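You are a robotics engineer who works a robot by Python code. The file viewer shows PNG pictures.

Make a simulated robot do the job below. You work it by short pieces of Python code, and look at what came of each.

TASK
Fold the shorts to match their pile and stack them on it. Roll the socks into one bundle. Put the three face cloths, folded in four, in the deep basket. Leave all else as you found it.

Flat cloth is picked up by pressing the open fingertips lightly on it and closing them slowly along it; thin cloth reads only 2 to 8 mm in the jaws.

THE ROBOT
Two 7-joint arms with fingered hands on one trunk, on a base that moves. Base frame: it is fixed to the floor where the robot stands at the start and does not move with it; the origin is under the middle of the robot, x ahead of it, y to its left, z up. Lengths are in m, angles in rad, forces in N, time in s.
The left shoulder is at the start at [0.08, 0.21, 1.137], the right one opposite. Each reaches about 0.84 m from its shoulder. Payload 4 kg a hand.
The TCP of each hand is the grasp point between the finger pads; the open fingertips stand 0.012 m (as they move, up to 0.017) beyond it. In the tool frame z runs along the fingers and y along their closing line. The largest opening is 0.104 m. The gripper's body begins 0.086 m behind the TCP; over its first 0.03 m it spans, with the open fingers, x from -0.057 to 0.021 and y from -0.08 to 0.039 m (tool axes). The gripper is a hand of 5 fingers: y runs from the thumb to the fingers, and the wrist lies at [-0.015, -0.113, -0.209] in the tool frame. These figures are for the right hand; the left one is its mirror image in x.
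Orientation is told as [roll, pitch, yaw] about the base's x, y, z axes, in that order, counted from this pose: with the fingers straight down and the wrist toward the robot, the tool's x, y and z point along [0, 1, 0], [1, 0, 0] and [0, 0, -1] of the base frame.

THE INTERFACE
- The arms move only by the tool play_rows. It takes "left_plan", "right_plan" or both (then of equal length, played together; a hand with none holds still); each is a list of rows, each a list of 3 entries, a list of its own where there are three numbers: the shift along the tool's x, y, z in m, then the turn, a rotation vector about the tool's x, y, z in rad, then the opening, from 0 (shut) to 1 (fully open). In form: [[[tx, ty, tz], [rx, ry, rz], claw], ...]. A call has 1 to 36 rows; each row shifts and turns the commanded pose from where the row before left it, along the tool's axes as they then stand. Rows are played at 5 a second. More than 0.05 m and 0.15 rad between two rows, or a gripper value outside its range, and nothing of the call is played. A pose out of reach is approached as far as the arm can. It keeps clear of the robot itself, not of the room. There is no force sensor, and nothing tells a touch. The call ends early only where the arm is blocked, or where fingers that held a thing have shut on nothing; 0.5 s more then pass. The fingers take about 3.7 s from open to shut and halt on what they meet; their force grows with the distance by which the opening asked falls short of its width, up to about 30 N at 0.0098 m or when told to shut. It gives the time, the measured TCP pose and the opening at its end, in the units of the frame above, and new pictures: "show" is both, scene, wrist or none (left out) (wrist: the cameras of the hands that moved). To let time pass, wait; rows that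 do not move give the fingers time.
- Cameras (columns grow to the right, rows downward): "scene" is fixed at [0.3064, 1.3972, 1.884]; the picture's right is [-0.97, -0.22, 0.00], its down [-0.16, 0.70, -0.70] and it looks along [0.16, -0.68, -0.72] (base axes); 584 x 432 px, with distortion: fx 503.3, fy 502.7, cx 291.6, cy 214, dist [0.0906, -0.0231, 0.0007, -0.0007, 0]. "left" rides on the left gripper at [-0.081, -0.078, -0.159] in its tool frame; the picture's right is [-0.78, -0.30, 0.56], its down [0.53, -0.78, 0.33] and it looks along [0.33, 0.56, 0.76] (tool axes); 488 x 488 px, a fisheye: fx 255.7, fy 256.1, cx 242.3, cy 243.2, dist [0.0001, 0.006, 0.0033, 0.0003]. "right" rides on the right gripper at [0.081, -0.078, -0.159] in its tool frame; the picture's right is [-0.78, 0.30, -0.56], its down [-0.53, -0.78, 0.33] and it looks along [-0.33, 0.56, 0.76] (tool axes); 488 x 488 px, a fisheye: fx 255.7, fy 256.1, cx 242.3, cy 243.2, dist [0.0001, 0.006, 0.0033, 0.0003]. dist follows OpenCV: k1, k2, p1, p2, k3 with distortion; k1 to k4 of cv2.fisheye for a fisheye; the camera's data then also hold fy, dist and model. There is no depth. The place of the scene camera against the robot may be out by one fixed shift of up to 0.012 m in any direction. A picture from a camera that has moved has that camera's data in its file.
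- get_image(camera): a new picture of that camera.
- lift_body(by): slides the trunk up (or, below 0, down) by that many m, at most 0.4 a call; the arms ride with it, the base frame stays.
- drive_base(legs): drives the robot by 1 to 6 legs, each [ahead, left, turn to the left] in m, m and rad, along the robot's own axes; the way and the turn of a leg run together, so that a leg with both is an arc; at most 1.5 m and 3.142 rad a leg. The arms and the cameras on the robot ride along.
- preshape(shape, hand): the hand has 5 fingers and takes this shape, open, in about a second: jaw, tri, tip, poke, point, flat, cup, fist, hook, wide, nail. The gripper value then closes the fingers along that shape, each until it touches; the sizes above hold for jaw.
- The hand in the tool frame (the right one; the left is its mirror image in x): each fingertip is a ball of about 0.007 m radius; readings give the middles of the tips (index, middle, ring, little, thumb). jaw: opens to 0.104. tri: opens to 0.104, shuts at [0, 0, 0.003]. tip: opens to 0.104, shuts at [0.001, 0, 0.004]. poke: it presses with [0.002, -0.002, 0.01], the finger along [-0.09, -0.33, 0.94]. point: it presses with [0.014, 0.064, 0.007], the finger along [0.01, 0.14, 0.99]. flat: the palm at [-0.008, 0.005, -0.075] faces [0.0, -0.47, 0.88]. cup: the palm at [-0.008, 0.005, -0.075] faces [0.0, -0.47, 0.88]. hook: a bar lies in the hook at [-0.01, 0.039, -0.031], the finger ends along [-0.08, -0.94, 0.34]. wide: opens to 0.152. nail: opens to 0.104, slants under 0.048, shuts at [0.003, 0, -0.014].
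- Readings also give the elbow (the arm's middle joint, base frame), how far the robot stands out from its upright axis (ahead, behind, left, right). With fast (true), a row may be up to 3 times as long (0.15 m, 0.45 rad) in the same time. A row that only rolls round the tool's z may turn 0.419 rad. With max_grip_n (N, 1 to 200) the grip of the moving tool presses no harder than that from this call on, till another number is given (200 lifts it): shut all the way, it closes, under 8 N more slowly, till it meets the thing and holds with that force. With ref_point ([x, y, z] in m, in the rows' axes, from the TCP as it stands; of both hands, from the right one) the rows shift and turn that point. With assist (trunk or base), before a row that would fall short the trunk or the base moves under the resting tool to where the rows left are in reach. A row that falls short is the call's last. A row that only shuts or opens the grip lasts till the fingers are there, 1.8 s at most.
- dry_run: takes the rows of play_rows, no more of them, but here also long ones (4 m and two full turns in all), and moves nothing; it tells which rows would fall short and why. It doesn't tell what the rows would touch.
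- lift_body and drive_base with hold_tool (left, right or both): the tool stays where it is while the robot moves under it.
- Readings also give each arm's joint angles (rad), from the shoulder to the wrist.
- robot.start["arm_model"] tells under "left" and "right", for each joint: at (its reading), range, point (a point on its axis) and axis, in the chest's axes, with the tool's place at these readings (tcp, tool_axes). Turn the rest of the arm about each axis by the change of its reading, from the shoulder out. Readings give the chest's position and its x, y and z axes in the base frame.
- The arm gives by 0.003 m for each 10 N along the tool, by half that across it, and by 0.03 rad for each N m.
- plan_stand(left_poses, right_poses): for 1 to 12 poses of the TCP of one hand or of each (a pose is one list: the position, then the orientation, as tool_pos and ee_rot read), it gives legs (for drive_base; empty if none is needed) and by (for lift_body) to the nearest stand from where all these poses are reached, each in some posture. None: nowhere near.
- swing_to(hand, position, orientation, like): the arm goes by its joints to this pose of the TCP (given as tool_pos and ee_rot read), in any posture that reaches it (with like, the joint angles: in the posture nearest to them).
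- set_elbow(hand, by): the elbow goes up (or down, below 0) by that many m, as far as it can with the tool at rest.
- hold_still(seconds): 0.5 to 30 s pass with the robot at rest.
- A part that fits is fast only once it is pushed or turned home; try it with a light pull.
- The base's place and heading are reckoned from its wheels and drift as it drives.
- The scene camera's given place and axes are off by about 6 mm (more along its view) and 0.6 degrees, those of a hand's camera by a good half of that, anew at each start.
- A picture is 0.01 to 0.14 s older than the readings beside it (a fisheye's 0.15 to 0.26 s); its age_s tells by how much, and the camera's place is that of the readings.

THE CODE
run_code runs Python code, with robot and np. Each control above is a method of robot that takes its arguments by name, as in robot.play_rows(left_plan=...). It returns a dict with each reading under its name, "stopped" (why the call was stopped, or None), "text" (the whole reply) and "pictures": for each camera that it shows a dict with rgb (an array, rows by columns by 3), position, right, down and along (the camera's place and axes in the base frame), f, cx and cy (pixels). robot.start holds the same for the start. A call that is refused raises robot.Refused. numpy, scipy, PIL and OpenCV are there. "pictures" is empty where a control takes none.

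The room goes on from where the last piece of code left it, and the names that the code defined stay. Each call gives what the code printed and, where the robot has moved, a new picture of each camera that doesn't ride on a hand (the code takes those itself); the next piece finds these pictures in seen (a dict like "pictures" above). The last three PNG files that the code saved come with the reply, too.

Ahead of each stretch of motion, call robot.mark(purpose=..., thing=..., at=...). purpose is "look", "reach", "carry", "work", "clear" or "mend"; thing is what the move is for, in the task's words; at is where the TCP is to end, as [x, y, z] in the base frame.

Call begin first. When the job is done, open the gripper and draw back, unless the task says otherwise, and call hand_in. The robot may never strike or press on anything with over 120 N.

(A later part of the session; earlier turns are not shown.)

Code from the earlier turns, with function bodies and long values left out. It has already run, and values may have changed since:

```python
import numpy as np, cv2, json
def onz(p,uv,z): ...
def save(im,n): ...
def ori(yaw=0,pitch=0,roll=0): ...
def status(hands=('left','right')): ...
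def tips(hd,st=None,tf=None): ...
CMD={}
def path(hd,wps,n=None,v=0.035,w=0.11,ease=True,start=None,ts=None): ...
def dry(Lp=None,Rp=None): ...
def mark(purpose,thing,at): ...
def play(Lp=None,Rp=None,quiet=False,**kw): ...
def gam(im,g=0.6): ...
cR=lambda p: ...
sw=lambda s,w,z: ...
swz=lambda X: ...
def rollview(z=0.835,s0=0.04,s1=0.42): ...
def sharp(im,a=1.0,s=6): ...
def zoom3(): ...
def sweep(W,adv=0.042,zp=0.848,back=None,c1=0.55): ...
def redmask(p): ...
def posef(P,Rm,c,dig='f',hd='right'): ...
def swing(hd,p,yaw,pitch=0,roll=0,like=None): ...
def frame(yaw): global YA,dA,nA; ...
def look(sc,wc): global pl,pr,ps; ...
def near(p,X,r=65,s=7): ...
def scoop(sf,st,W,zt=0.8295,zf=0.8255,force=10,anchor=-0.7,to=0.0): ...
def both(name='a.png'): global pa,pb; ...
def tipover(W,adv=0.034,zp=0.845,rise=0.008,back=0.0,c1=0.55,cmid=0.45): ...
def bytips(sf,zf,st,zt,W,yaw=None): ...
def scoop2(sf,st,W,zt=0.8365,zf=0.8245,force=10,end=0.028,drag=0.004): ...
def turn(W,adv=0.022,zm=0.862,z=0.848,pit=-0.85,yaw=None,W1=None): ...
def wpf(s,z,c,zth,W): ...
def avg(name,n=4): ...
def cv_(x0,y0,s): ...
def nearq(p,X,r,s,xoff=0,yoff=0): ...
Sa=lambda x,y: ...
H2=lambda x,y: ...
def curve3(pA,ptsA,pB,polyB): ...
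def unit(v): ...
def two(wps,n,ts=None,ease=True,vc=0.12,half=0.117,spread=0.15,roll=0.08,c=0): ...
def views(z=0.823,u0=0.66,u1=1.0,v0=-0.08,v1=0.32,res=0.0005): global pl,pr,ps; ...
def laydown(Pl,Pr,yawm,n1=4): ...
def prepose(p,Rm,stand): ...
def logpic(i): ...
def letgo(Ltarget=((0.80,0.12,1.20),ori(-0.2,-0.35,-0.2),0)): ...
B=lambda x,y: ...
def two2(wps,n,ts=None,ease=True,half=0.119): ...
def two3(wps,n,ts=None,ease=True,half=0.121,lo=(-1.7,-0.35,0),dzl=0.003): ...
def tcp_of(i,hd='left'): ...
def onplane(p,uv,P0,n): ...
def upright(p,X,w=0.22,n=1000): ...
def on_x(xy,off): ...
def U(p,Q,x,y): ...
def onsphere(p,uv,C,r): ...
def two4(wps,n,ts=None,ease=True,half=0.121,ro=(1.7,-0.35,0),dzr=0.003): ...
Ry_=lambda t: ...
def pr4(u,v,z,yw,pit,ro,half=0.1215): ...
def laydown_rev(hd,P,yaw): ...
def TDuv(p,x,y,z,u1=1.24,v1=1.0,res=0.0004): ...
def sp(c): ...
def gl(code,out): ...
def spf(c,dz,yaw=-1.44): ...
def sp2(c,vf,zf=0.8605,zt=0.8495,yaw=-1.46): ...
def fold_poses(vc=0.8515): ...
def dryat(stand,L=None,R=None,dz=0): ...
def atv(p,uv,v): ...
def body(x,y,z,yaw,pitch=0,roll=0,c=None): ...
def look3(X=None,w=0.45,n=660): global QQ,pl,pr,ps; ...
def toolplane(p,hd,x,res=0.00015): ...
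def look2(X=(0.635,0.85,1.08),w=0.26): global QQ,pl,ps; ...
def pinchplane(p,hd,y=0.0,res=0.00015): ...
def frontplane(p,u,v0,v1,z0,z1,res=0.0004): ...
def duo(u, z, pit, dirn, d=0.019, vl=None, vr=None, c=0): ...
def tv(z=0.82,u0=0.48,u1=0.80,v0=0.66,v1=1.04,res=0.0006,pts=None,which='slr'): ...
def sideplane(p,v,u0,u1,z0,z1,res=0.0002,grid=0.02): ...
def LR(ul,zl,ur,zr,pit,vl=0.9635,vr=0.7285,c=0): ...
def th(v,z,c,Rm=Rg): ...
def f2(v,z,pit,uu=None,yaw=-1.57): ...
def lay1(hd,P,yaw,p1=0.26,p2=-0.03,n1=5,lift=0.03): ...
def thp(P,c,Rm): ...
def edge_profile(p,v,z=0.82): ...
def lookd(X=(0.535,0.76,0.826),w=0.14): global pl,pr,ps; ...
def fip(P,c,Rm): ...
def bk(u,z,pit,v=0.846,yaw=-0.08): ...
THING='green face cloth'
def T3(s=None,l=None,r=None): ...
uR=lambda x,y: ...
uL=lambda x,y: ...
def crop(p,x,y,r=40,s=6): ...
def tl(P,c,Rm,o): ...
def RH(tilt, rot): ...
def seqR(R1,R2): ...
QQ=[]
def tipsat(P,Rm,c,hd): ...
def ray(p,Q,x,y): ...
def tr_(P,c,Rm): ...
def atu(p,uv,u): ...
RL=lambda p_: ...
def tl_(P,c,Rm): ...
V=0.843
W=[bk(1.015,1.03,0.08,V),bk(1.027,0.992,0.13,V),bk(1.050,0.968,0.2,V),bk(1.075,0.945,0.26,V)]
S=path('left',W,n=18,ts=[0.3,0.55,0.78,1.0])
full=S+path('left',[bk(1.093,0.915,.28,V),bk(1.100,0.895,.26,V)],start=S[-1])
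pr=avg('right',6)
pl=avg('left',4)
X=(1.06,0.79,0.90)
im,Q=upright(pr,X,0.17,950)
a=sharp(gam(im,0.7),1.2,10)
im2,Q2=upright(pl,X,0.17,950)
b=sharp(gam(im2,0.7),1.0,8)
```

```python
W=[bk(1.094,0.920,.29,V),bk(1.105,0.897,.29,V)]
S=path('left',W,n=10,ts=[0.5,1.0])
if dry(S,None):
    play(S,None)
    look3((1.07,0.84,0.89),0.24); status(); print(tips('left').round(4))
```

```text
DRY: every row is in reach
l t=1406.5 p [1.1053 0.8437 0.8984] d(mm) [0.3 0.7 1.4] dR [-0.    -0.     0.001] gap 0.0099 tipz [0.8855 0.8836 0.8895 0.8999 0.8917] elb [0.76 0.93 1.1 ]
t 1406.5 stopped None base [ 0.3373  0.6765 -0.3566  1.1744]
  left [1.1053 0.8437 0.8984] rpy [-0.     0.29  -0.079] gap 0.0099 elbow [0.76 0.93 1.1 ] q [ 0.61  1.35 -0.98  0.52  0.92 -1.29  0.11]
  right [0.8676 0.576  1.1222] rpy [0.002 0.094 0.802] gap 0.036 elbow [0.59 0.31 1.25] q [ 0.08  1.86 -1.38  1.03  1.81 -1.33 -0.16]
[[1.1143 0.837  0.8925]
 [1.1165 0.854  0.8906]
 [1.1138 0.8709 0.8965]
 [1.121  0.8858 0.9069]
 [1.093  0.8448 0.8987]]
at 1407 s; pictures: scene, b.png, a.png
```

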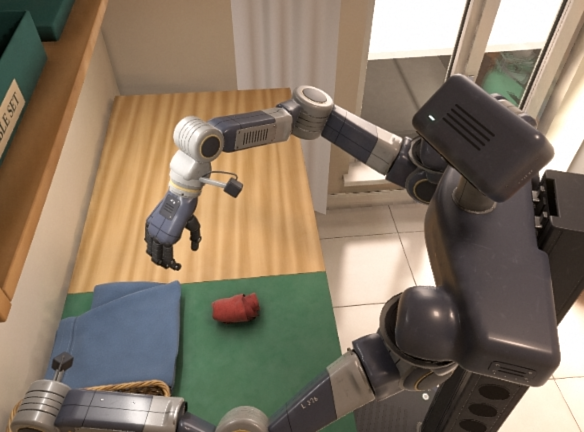

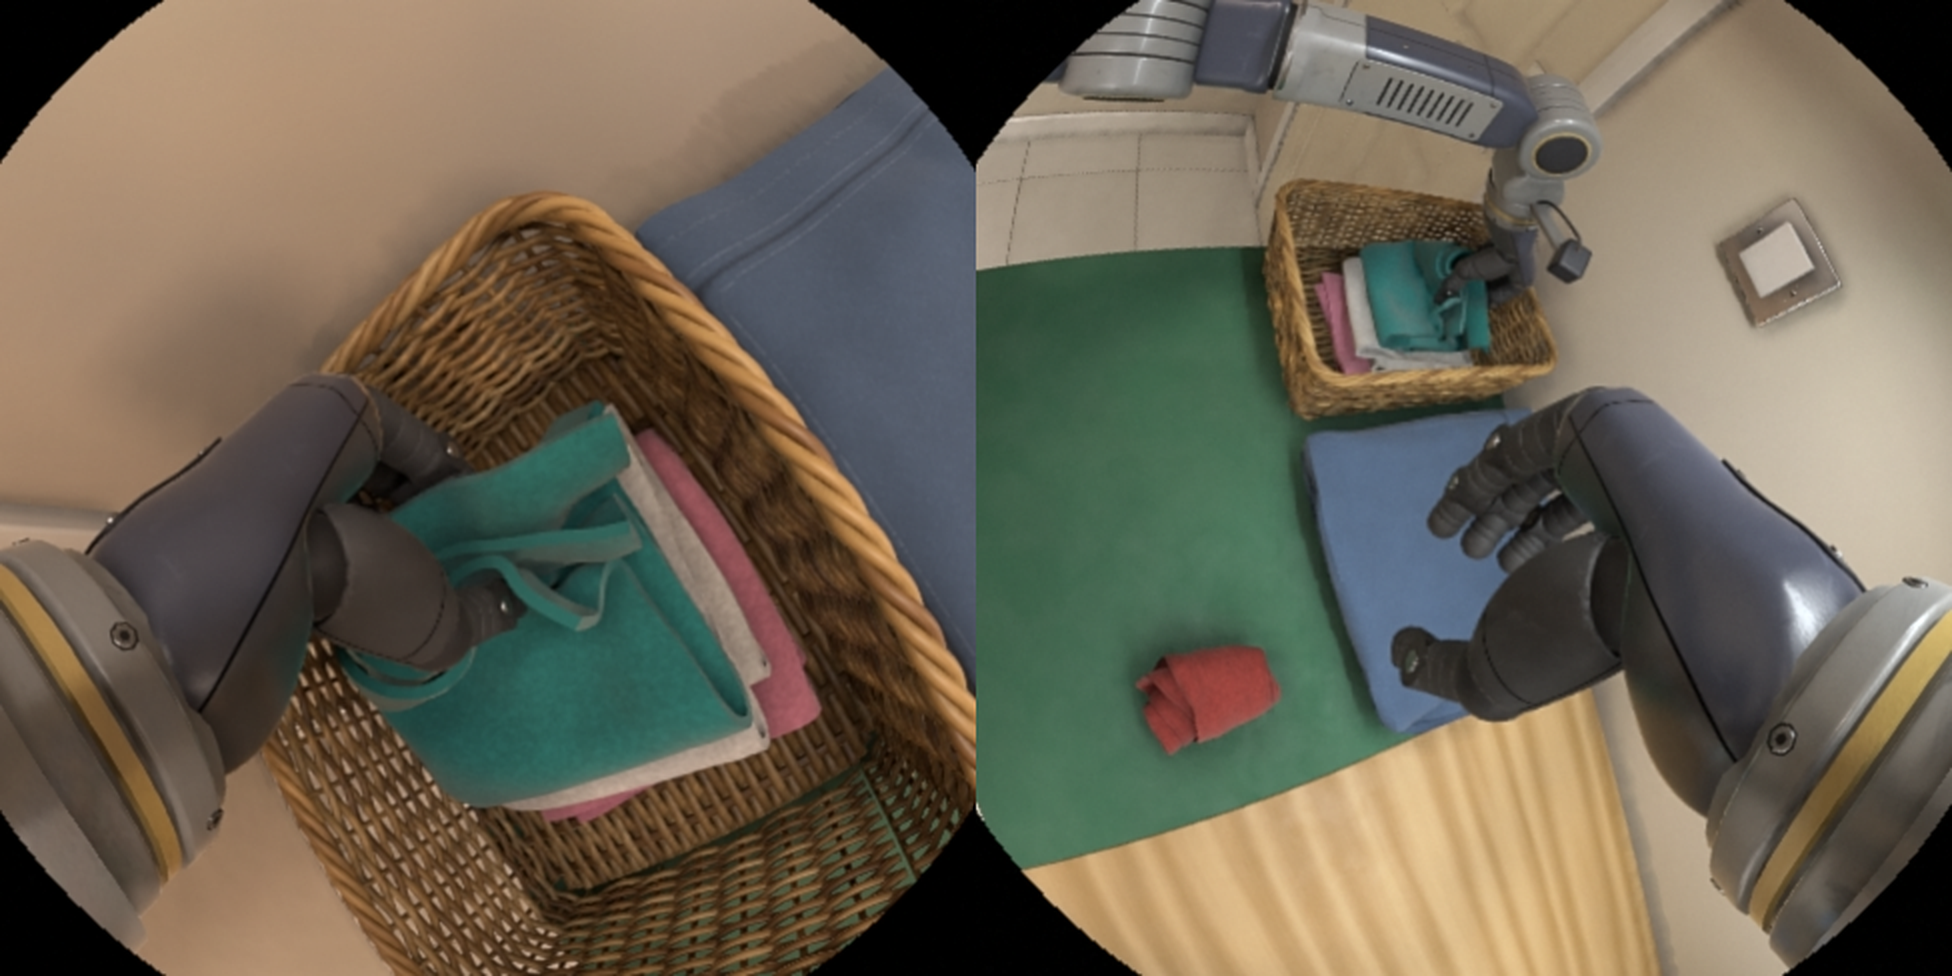

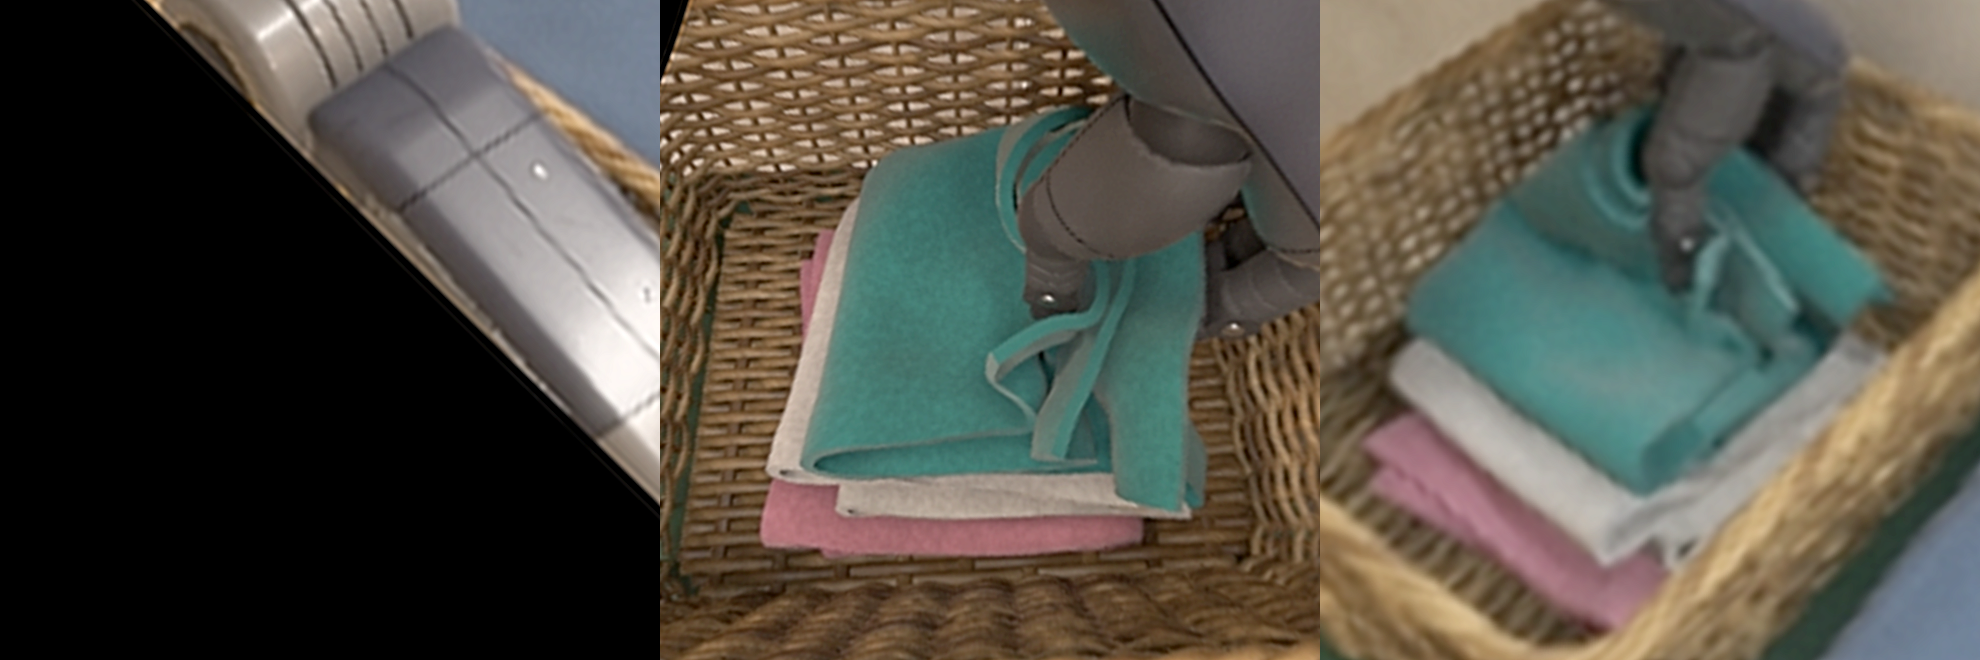

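```python
T=np.array([1.096,0.8445,0.893])
W=[posef(T+[0.001,0,0],ori(-0.08,0.22),0.06,'t','left'),posef(T+[0.002,0,0],ori(-0.08,0.08),0.24,'t','left'),posef(T+[0.003,0,0],ori(-0.08,-0.06),0.42,'t','left')]
for w_ in W: print(tipsat(*w_,'left')[[0,1,3,4]].round(3).tolist())
S=path('left',W,n=14,ts=[0.25,0.62,1.0],ease=False); S+=[S[-1]]*2
if dry(S,None):
    mark('clear',THING,W[-1][0])
    play(S,None)
    look3((1.08,0.84,0.89),0.24); status(); print(tips('left').round(4))
```

```text
[[1.117, 0.837, 0.887], [1.118, 0.854, 0.887], [1.127, 0.884, 0.903], [1.097, 0.844, 0.893]]
[[1.137, 0.835, 0.889], [1.139, 0.852, 0.889], [1.144, 0.883, 0.906], [1.098, 0.844, 0.893]]
[[1.157, 0.834, 0.896], [1.158, 0.851, 0.896], [1.161, 0.882, 0.914], [1.099, 0.845, 0.893]]
DRY: every row is in reach
l t=1409.9 p [1.1278 0.8427 0.8991] d(mm) [-0.7  0.6  1.3] dR [-0.002 -0.001 -0.001] gap 0.0439 tipz [0.8896 0.8901 0.8937 0.9064 0.8872] elb [0.72 0.98 1.05]
t 1409.9 stopped None base [ 0.3373  0.6765 -0.3566  1.1746]
  left [1.1278 0.8427 0.8991] rpy [-0.002 -0.061 -0.081] gap 0.0439 elbow [0.72 0.98 1.05] q [ 0.81  1.18 -1.06  0.92  0.76 -1.02  0.29]
  right [0.8677 0.5759 1.1221] rpy [0.002 0.094 0.802] gap 0.036 elbow [0.59 0.31 1.25] q [ 0.08  1.85 -1.38  1.03  1.81 -1.33 -0.16]
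[[1.1563 0.8339 0.8966]
 [1.1586 0.8513 0.8971]
 [1.159  0.8681 0.9007]
 [1.1612 0.8835 0.9134]
 [1.0986 0.8449 0.8942]]
at 1410 s; pictures: scene, b.png, a.png
```

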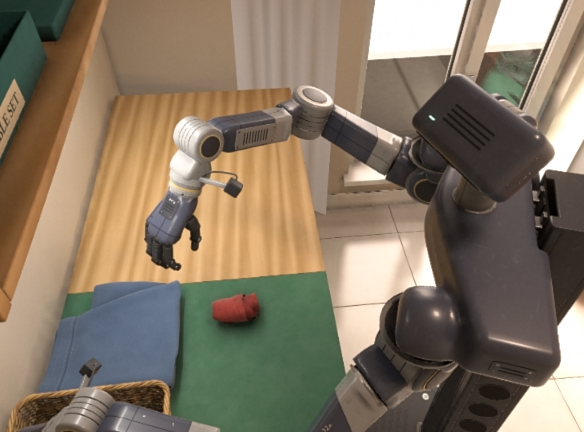

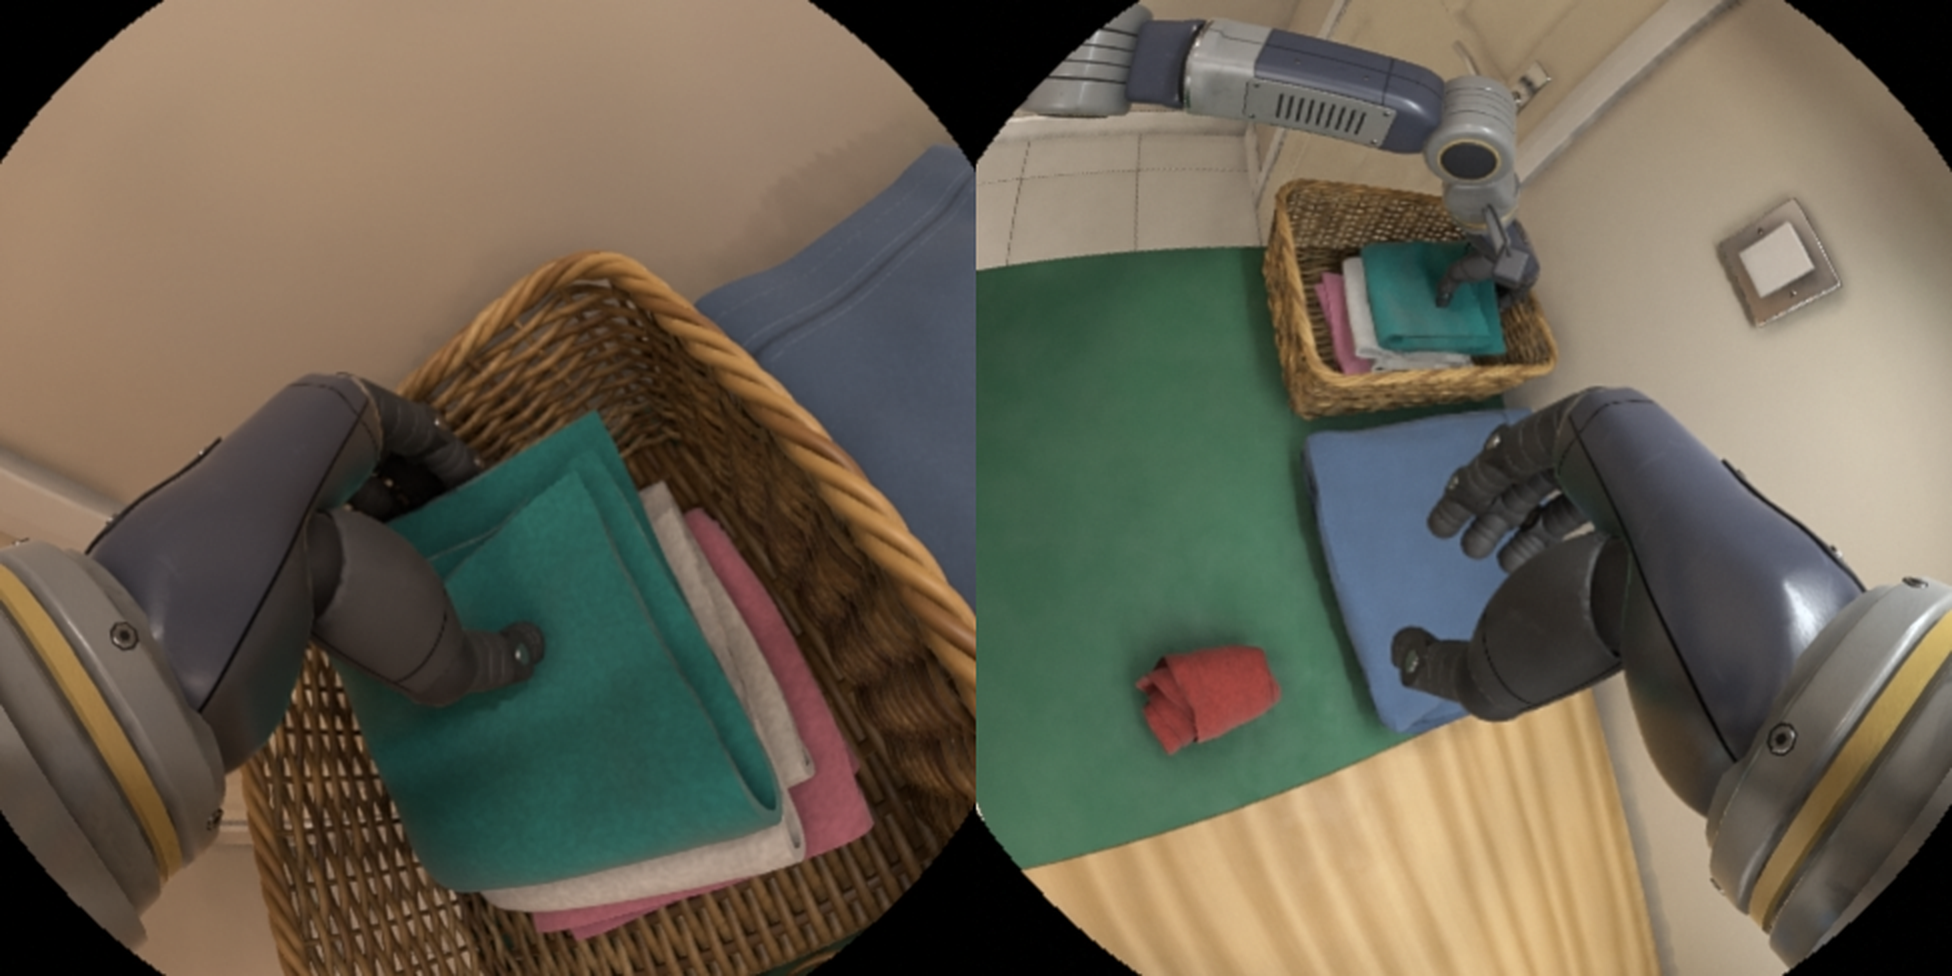

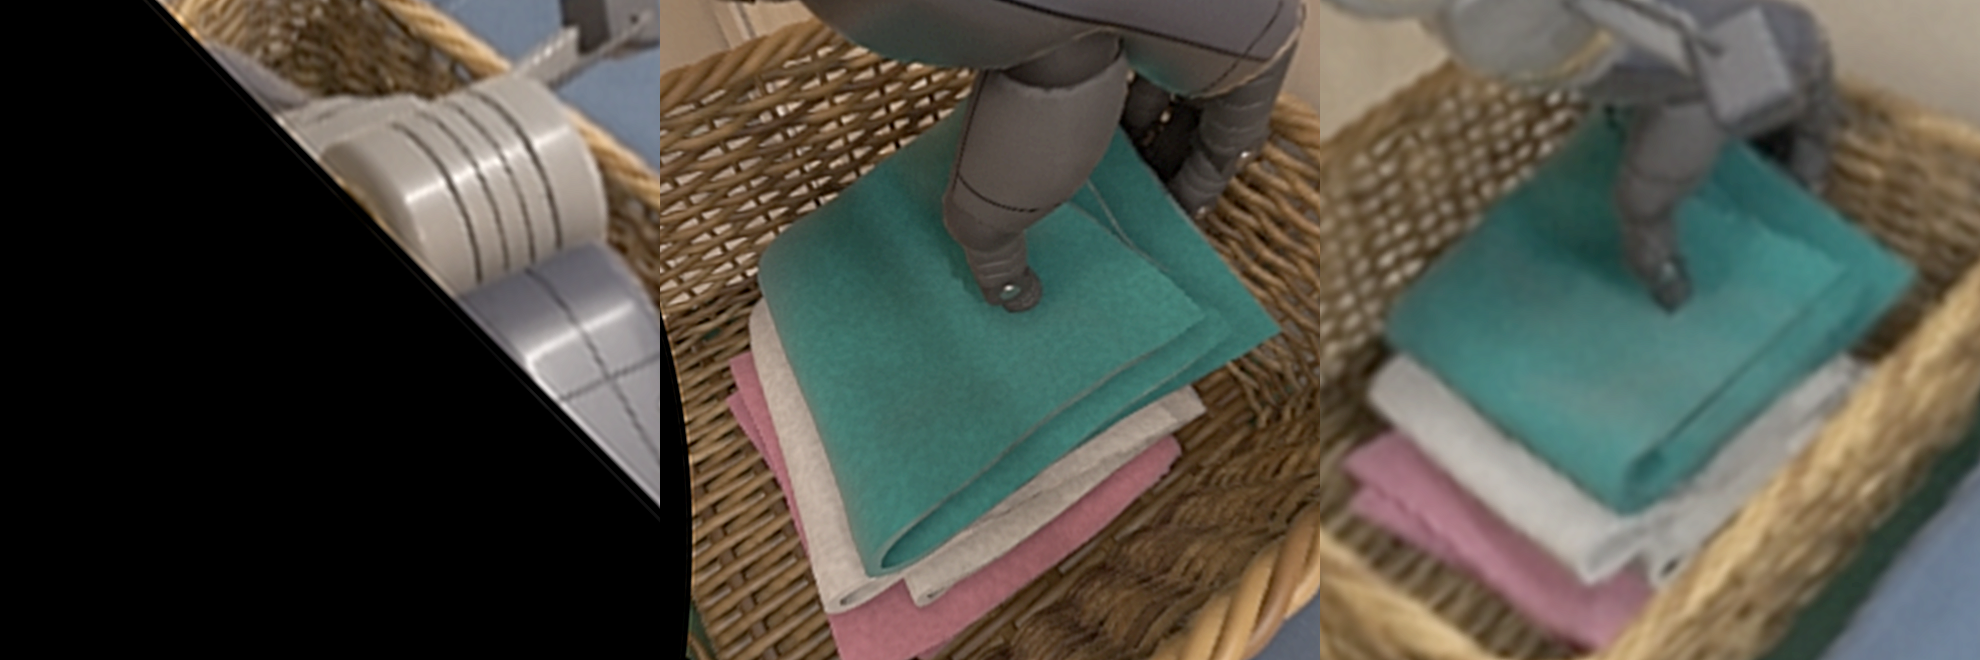

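```python
print('ply2 corner',T3(l=(1281,330),r=(1917,268)))
print('ply4 corner',T3(l=(1203,314),r=(1845,265)))
print('at index',T3(l=(1195,217),r=(1815,192)))
print('tube hem',T3(l=(875,573),r=(1622,512)),'fold near',T3(l=(762,268),r=(1385,325)))
pr=avg('right',6); pl=avg('left',4)
X=(1.14,0.85,0.905)
im,Q=upright(pr,X,0.17,950); a=sharp(gam(im,0.7),1.2,10)
im2,Q2=upright(pl,X,0.17,950); b=sharp(gam(im2,0.6),1.0,8)
save(np.hstack([a,b]),'a.png')
```

```text
ply2 corner (array([1.1586, 0.7777, 0.9   ]), [0.0008, 0.0008])
ply4 corner (array([1.1376, 0.7964, 0.9056]), [0.001, 0.001])
at index (array([1.1611, 0.8256, 0.9102]), [0.0003, 0.0003])
tube hem (array([1.0074, 0.7938, 0.892 ]), [0.001, 0.001]) fold near (array([1.0236, 0.9194, 0.8851]), [0.001, 0.001])
at 1410 s; pictures: a.png
```

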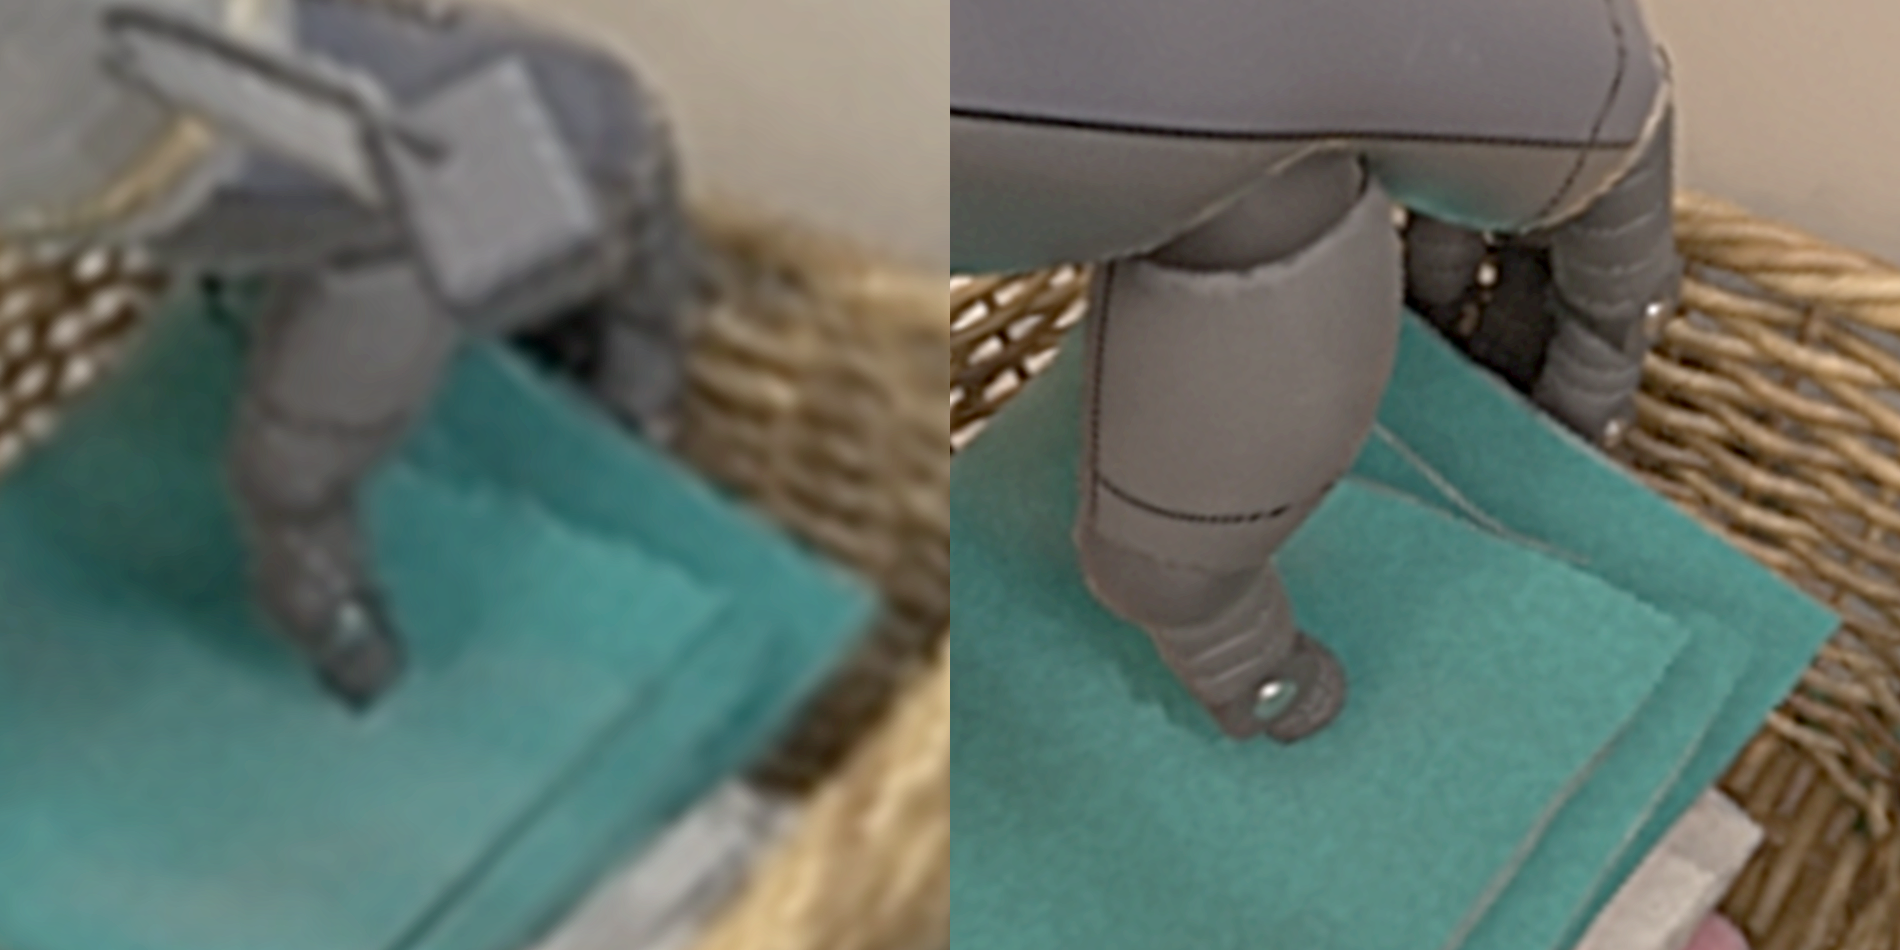

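```python
T=np.array([1.099,0.8445,0.892])
W=[posef(T,ori(-0.08,-0.18),0.535,'t','left'),posef(T,ori(-0.08,-0.30),0.575,'t','left'),posef(T,ori(-0.08,-0.42),0.61,'t','left')]
for w_ in W: print(tipsat(*w_,'left')[[0,1,2,3,4]].round(3).tolist())
S=path('left',W,n=11,ts=[0.42,0.72,1.0],ease=False); S+=[S[-1]]
if dry(S,None):
    mark('clear',THING,W[-1][0])
    play(S,None)
    look3((1.09,0.84,0.89),0.24); status(); print(tips('left').round(4))
```

```text
[[1.168, 0.833, 0.904], [1.169, 0.85, 0.904], [1.171, 0.866, 0.908], [1.169, 0.882, 0.923], [1.099, 0.845, 0.893]]
[[1.17, 0.833, 0.914], [1.171, 0.85, 0.913], [1.173, 0.866, 0.917], [1.168, 0.882, 0.932], [1.099, 0.845, 0.893]]
[[1.17, 0.833, 0.924], [1.172, 0.85, 0.923], [1.172, 0.866, 0.927], [1.166, 0.882, 0.942], [1.099, 0.845, 0.893]]
DRY: every row is in reach
l t=1413.3 p [1.1339 0.8428 0.9125] d(mm) [-0.   1.1  1.6] dR [ 0.     0.001 -0.003] gap 0.0614 tipz [0.9167 0.9175 0.9219 0.9323 0.8863] elb [0.68 1.   1.  ]
t 1413.3 stopped None base [ 0.3373  0.6765 -0.3566  1.1755]
  left [1.1339 0.8428 0.9125] rpy [-0.    -0.419 -0.083] gap 0.0614 elbow [0.68 1.   1.  ] q [ 0.96  0.98 -1.09  1.2   0.43 -0.72  0.47]
  right [0.8677 0.5759 1.1221] rpy [0.002 0.094 0.802] gap 0.036 elbow [0.59 0.31 1.25] q [ 0.08  1.85 -1.38  1.03  1.81 -1.33 -0.16]
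[[1.1703 0.8341 0.9237]
 [1.1723 0.85   0.9245]
 [1.1709 0.8672 0.9289]
 [1.1692 0.8816 0.9393]
 [1.099  0.8459 0.8933]]
at 1413 s; pictures: scene, b.png, a.png
```

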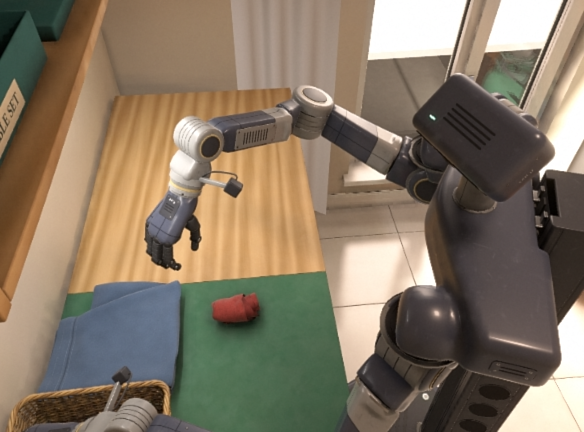

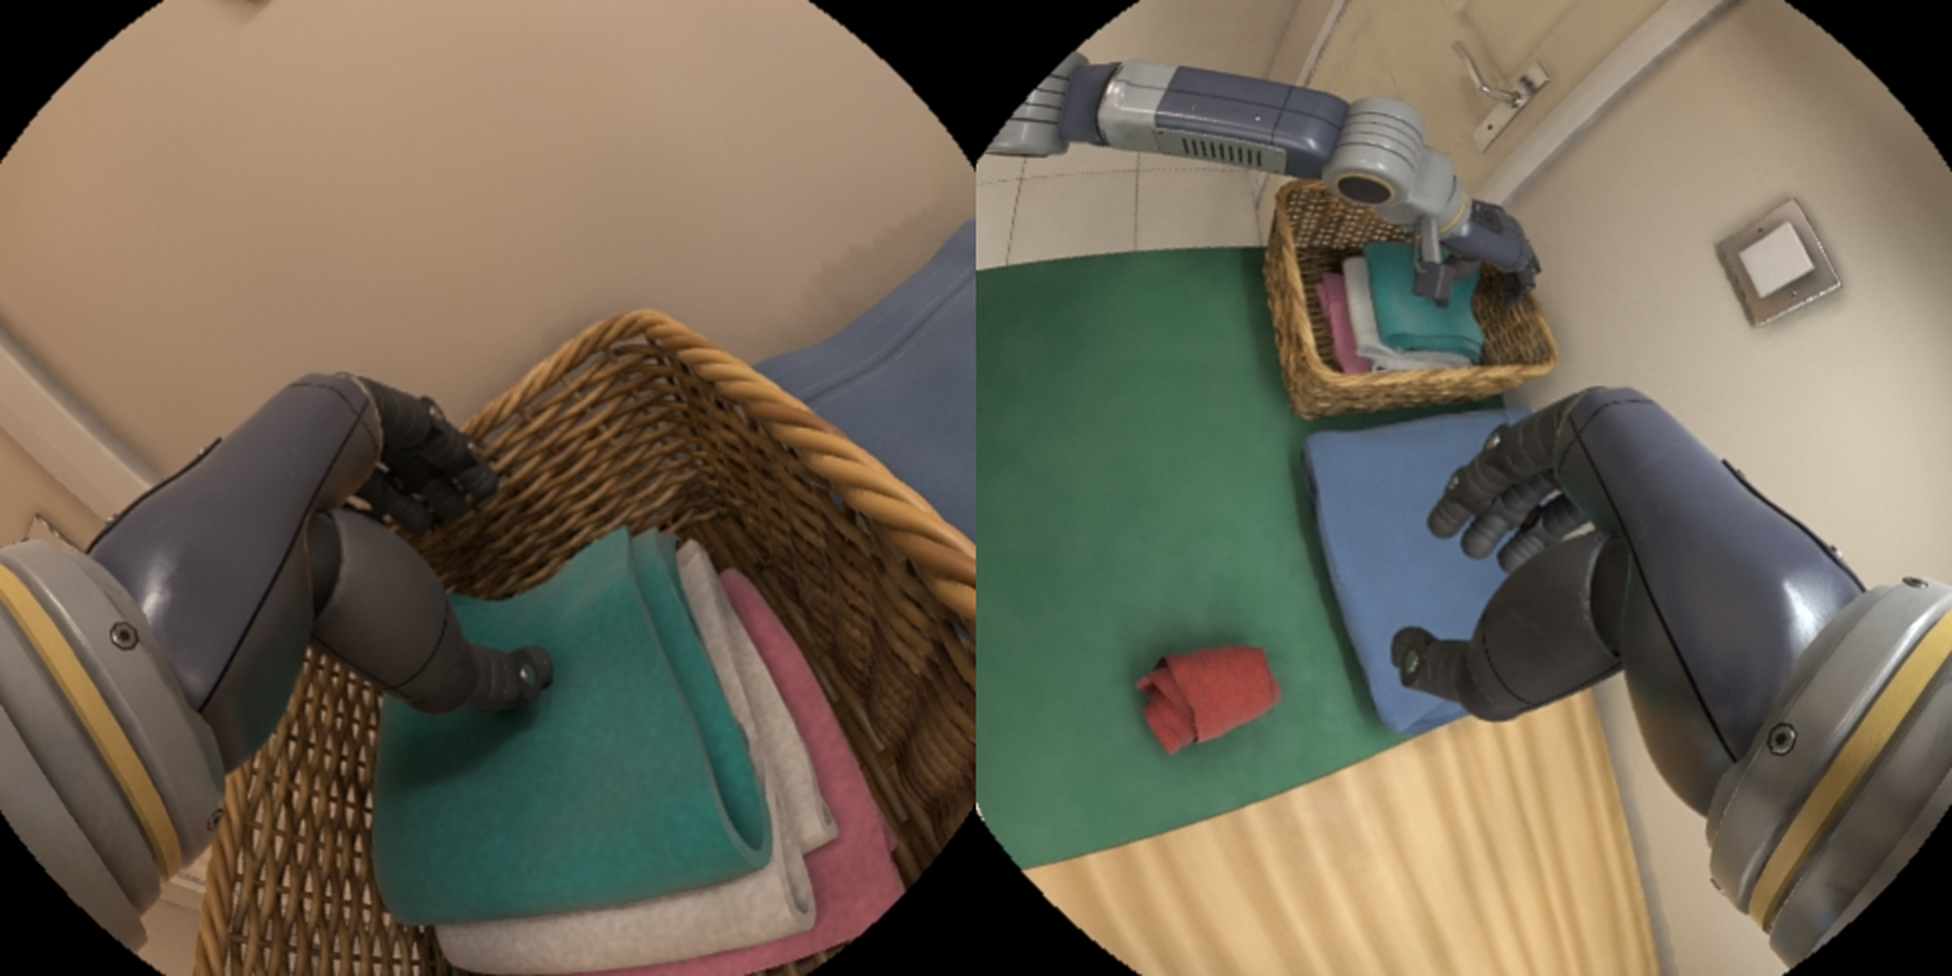

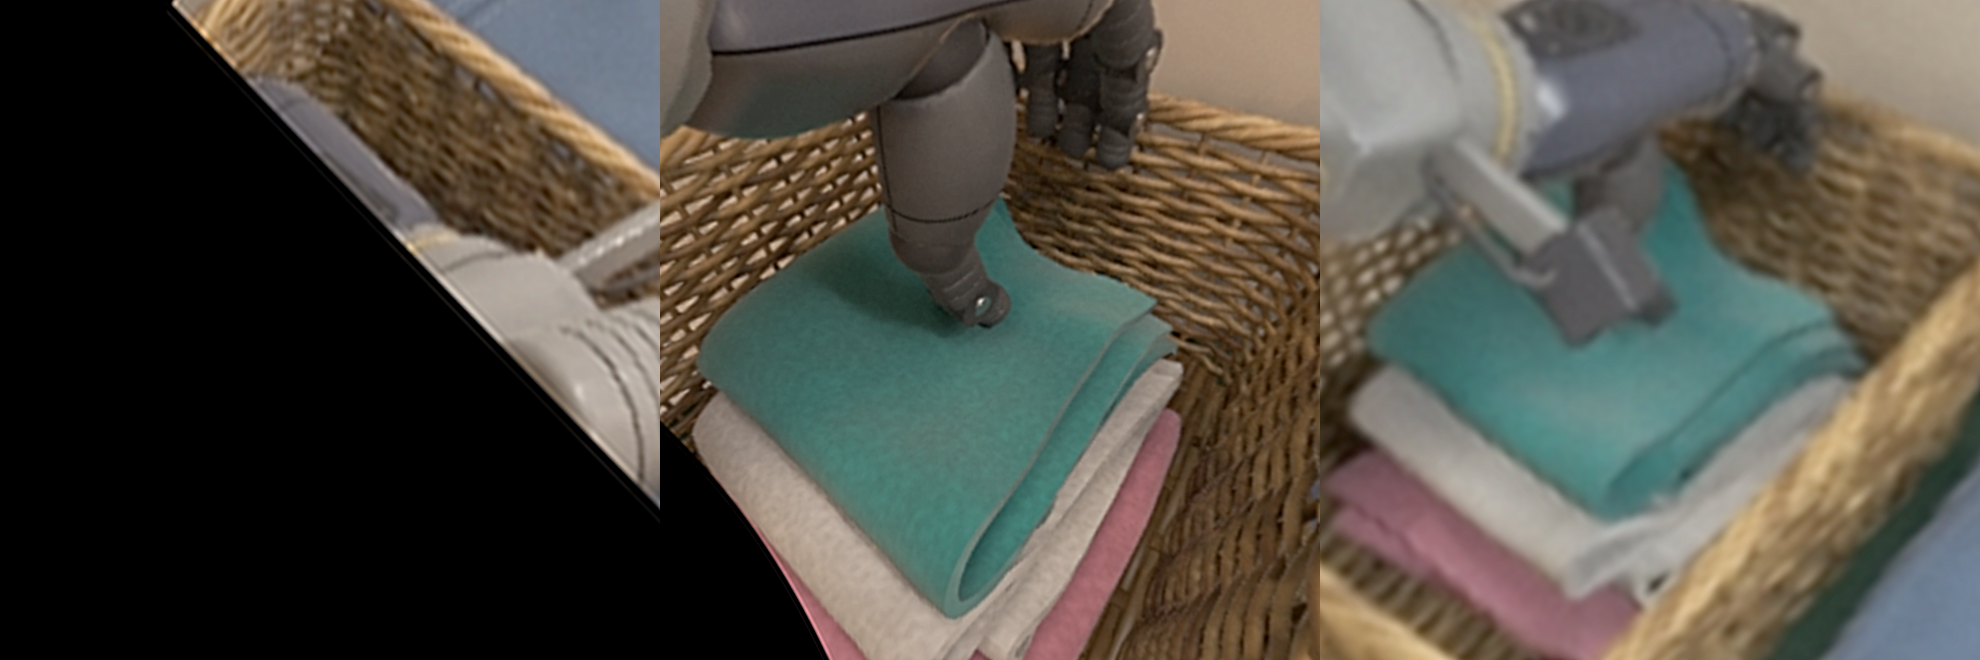

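```python
p0,R_=CMD['left']
W=[(p0+[-0.002,0,0.035],R_,0.61),((1.10,0.85,1.0),ori(-0.08,-0.25),0.7),((1.06,0.875,1.045),ori(-0.08,0.0),0.8)]
S=path('left',W,n=15,ts=[0.3,0.65,1.0])
if dry(S,None):
    mark('clear',THING,W[-1][0])
    play(S,None)
    look3((1.08,0.85,0.88),0.26); status()
```

```text
DRY: every row is in reach
l t=1416.6 p [1.06   0.8755 1.0465] d(mm) [-0.   0.5  1.5] dR [-0.002  0.     0.001] gap 0.0812 tipz [1.0357 1.0356 1.0386 1.0545 1.0363] elb [0.72 1.03 1.11]
t 1416.6 stopped None base [ 0.3373  0.6765 -0.3566  1.1755]
  left [1.06   0.8755 1.0465] rpy [-0.002  0.    -0.079] gap 0.0812 elbow [0.72 1.03 1.11] q [ 0.98  1.39 -0.96  1.22  0.93 -1.44  0.32]
  right [0.8677 0.5759 1.1221] rpy [0.002 0.094 0.802] gap 0.036 elbow [0.59 0.31 1.25] q [ 0.08  1.85 -1.38  1.03  1.81 -1.33 -0.16]
at 1417 s; pictures: scene, b.png, a.png
```

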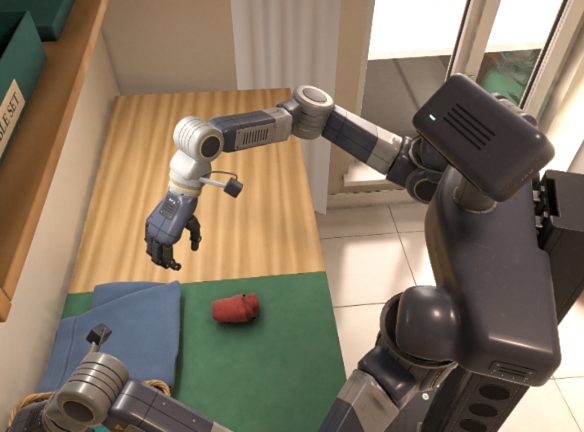

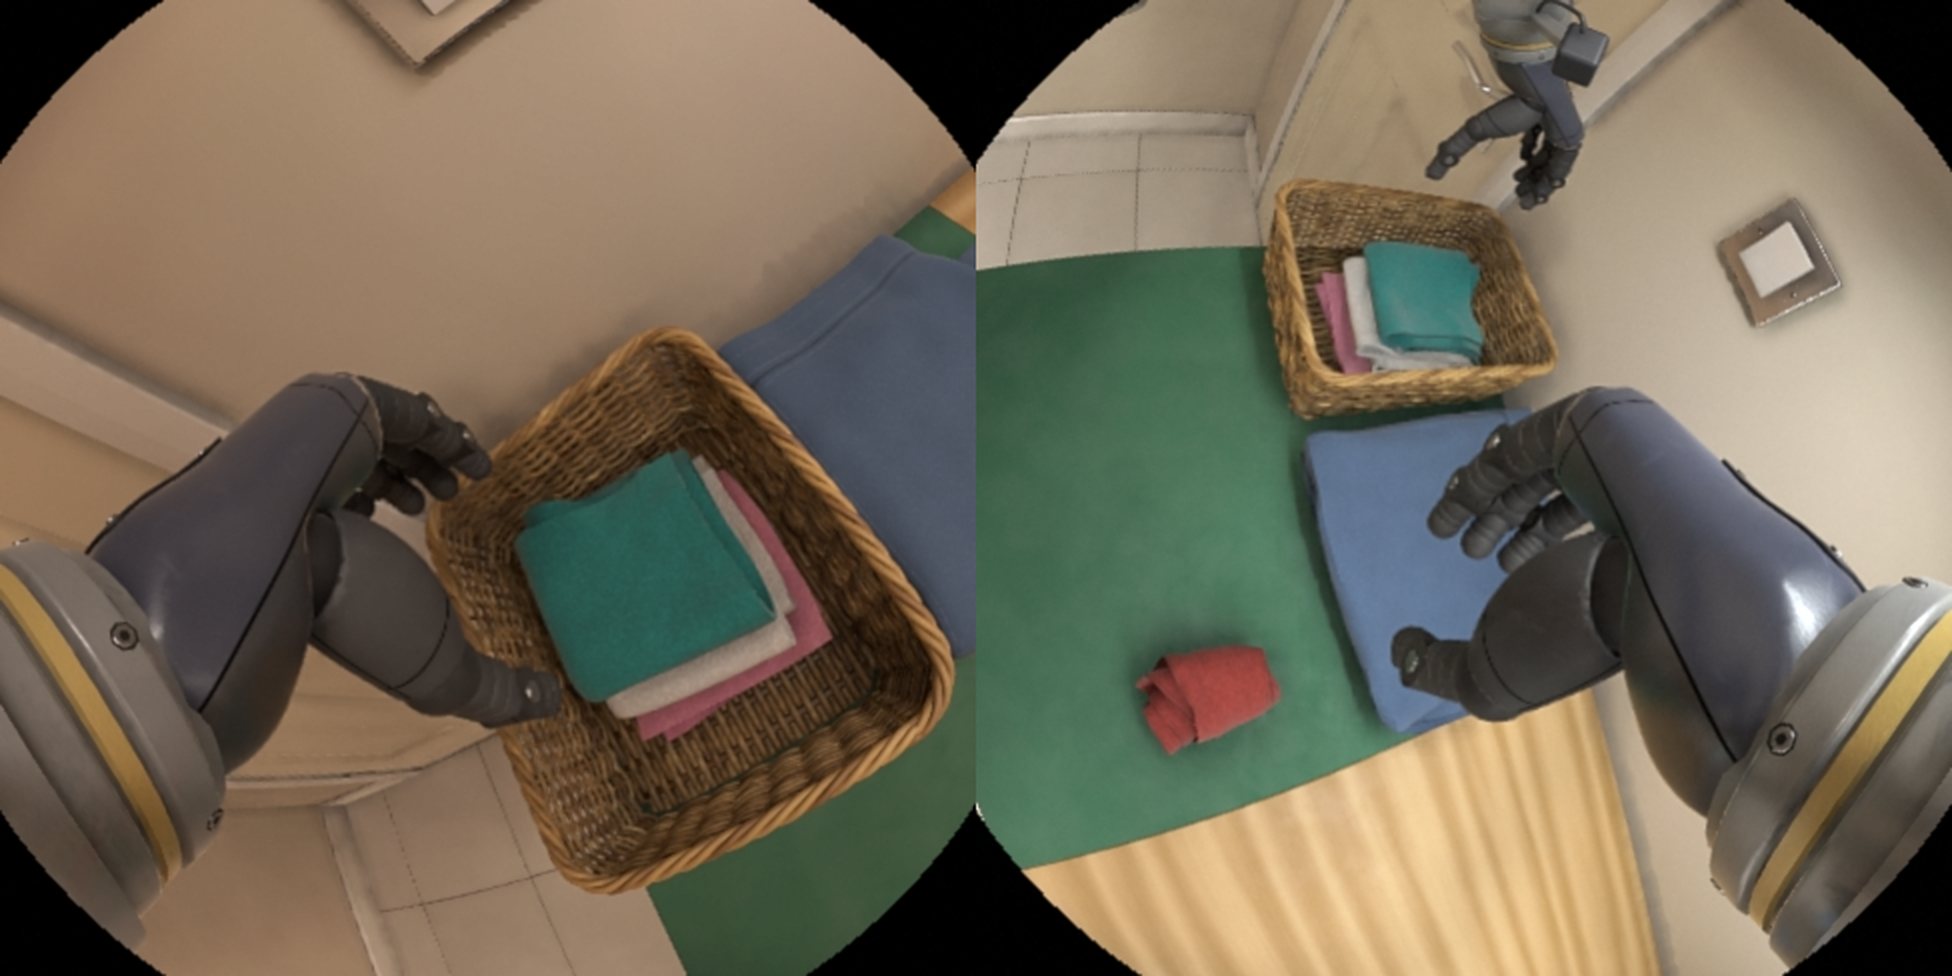

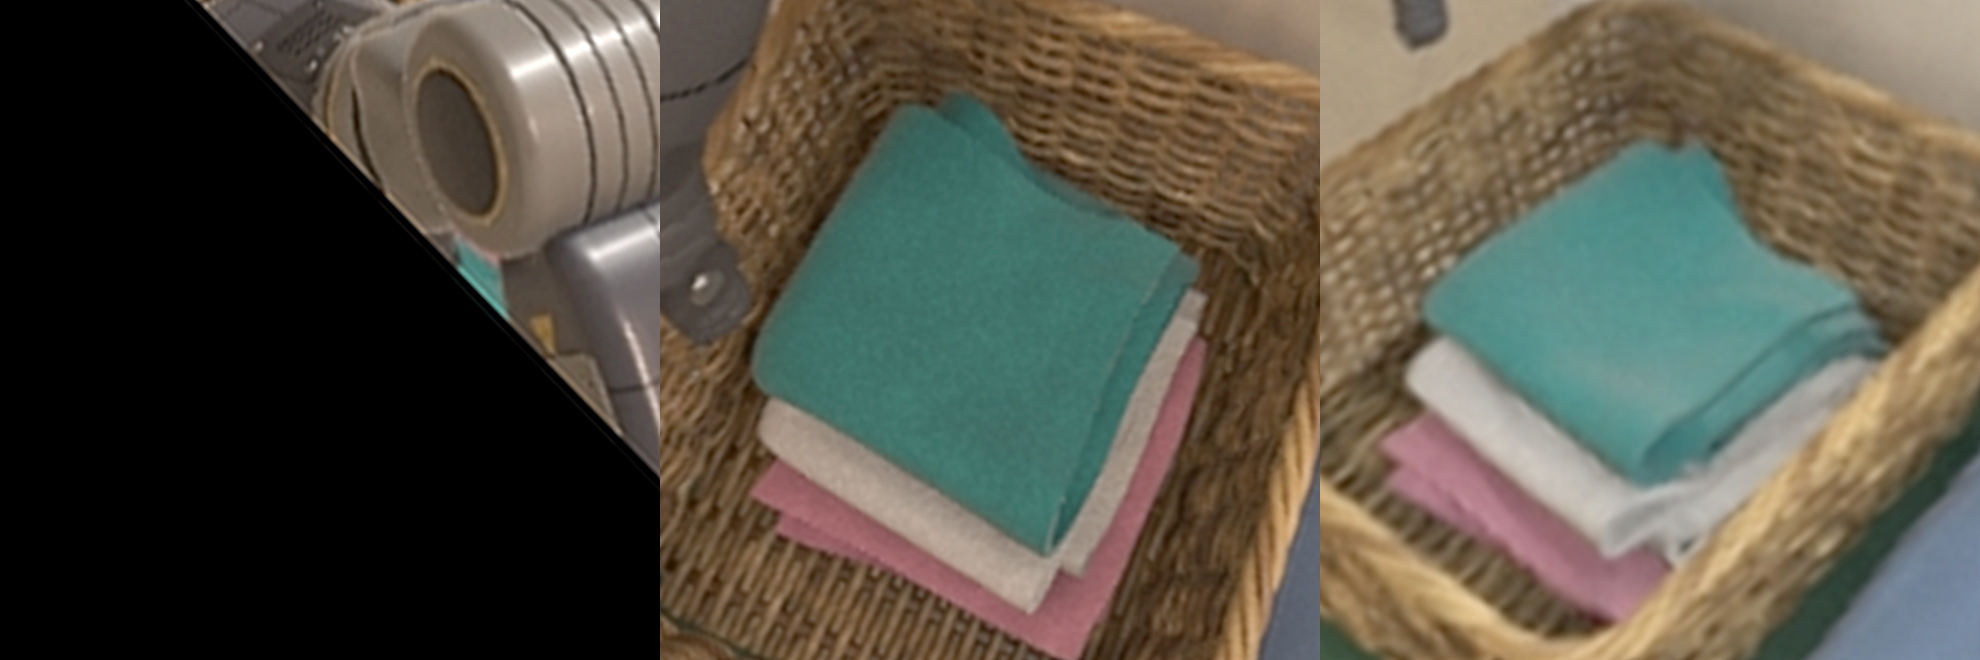

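```python
print('tube hem',T3(l=(1047,554),r=(1642,480)),'fold near',T3(l=(755,372),r=(1424,308)))
print('top hem far',T3(l=(1176,245),r=(1851,300)),'outer fold far',T3(l=(905,107),r=(1640,143)),'inner fold far',T3(l=(958,94),r=(1695,145)))
pr=avg('right',8); pl=avg('left',6)
X=(1.075,0.80,0.88)
im,Q=upright(pr,X,0.2,950); a=sharp(gam(im,0.7),1.4,10)
im2,Q2=upright(pl,X,0.2,950); b=sharp(gam(im2,0.6),1.0,8)
save(np.hstack([a,b]),'b.png')
tv(0.888,0.90,1.22,0.72,0.98,0.0004,which='lr')
```

```text
tube hem (array([1.009 , 0.7961, 0.8955]), [0.002, 0.002]) fold near (array([1.028 , 0.9245, 0.8839]), [0.0009, 0.0009])
top hem far (array([1.1396, 0.7954, 0.887 ]), [0.0007, 0.0007]) outer fold far (array([1.1518, 0.918 , 0.8959]), [0.0012, 0.0012]) inner fold far (array([1.1685, 0.9012, 0.8931]), [0.0016, 0.0016])
at 1417 s; pictures: b.png, a.png
```

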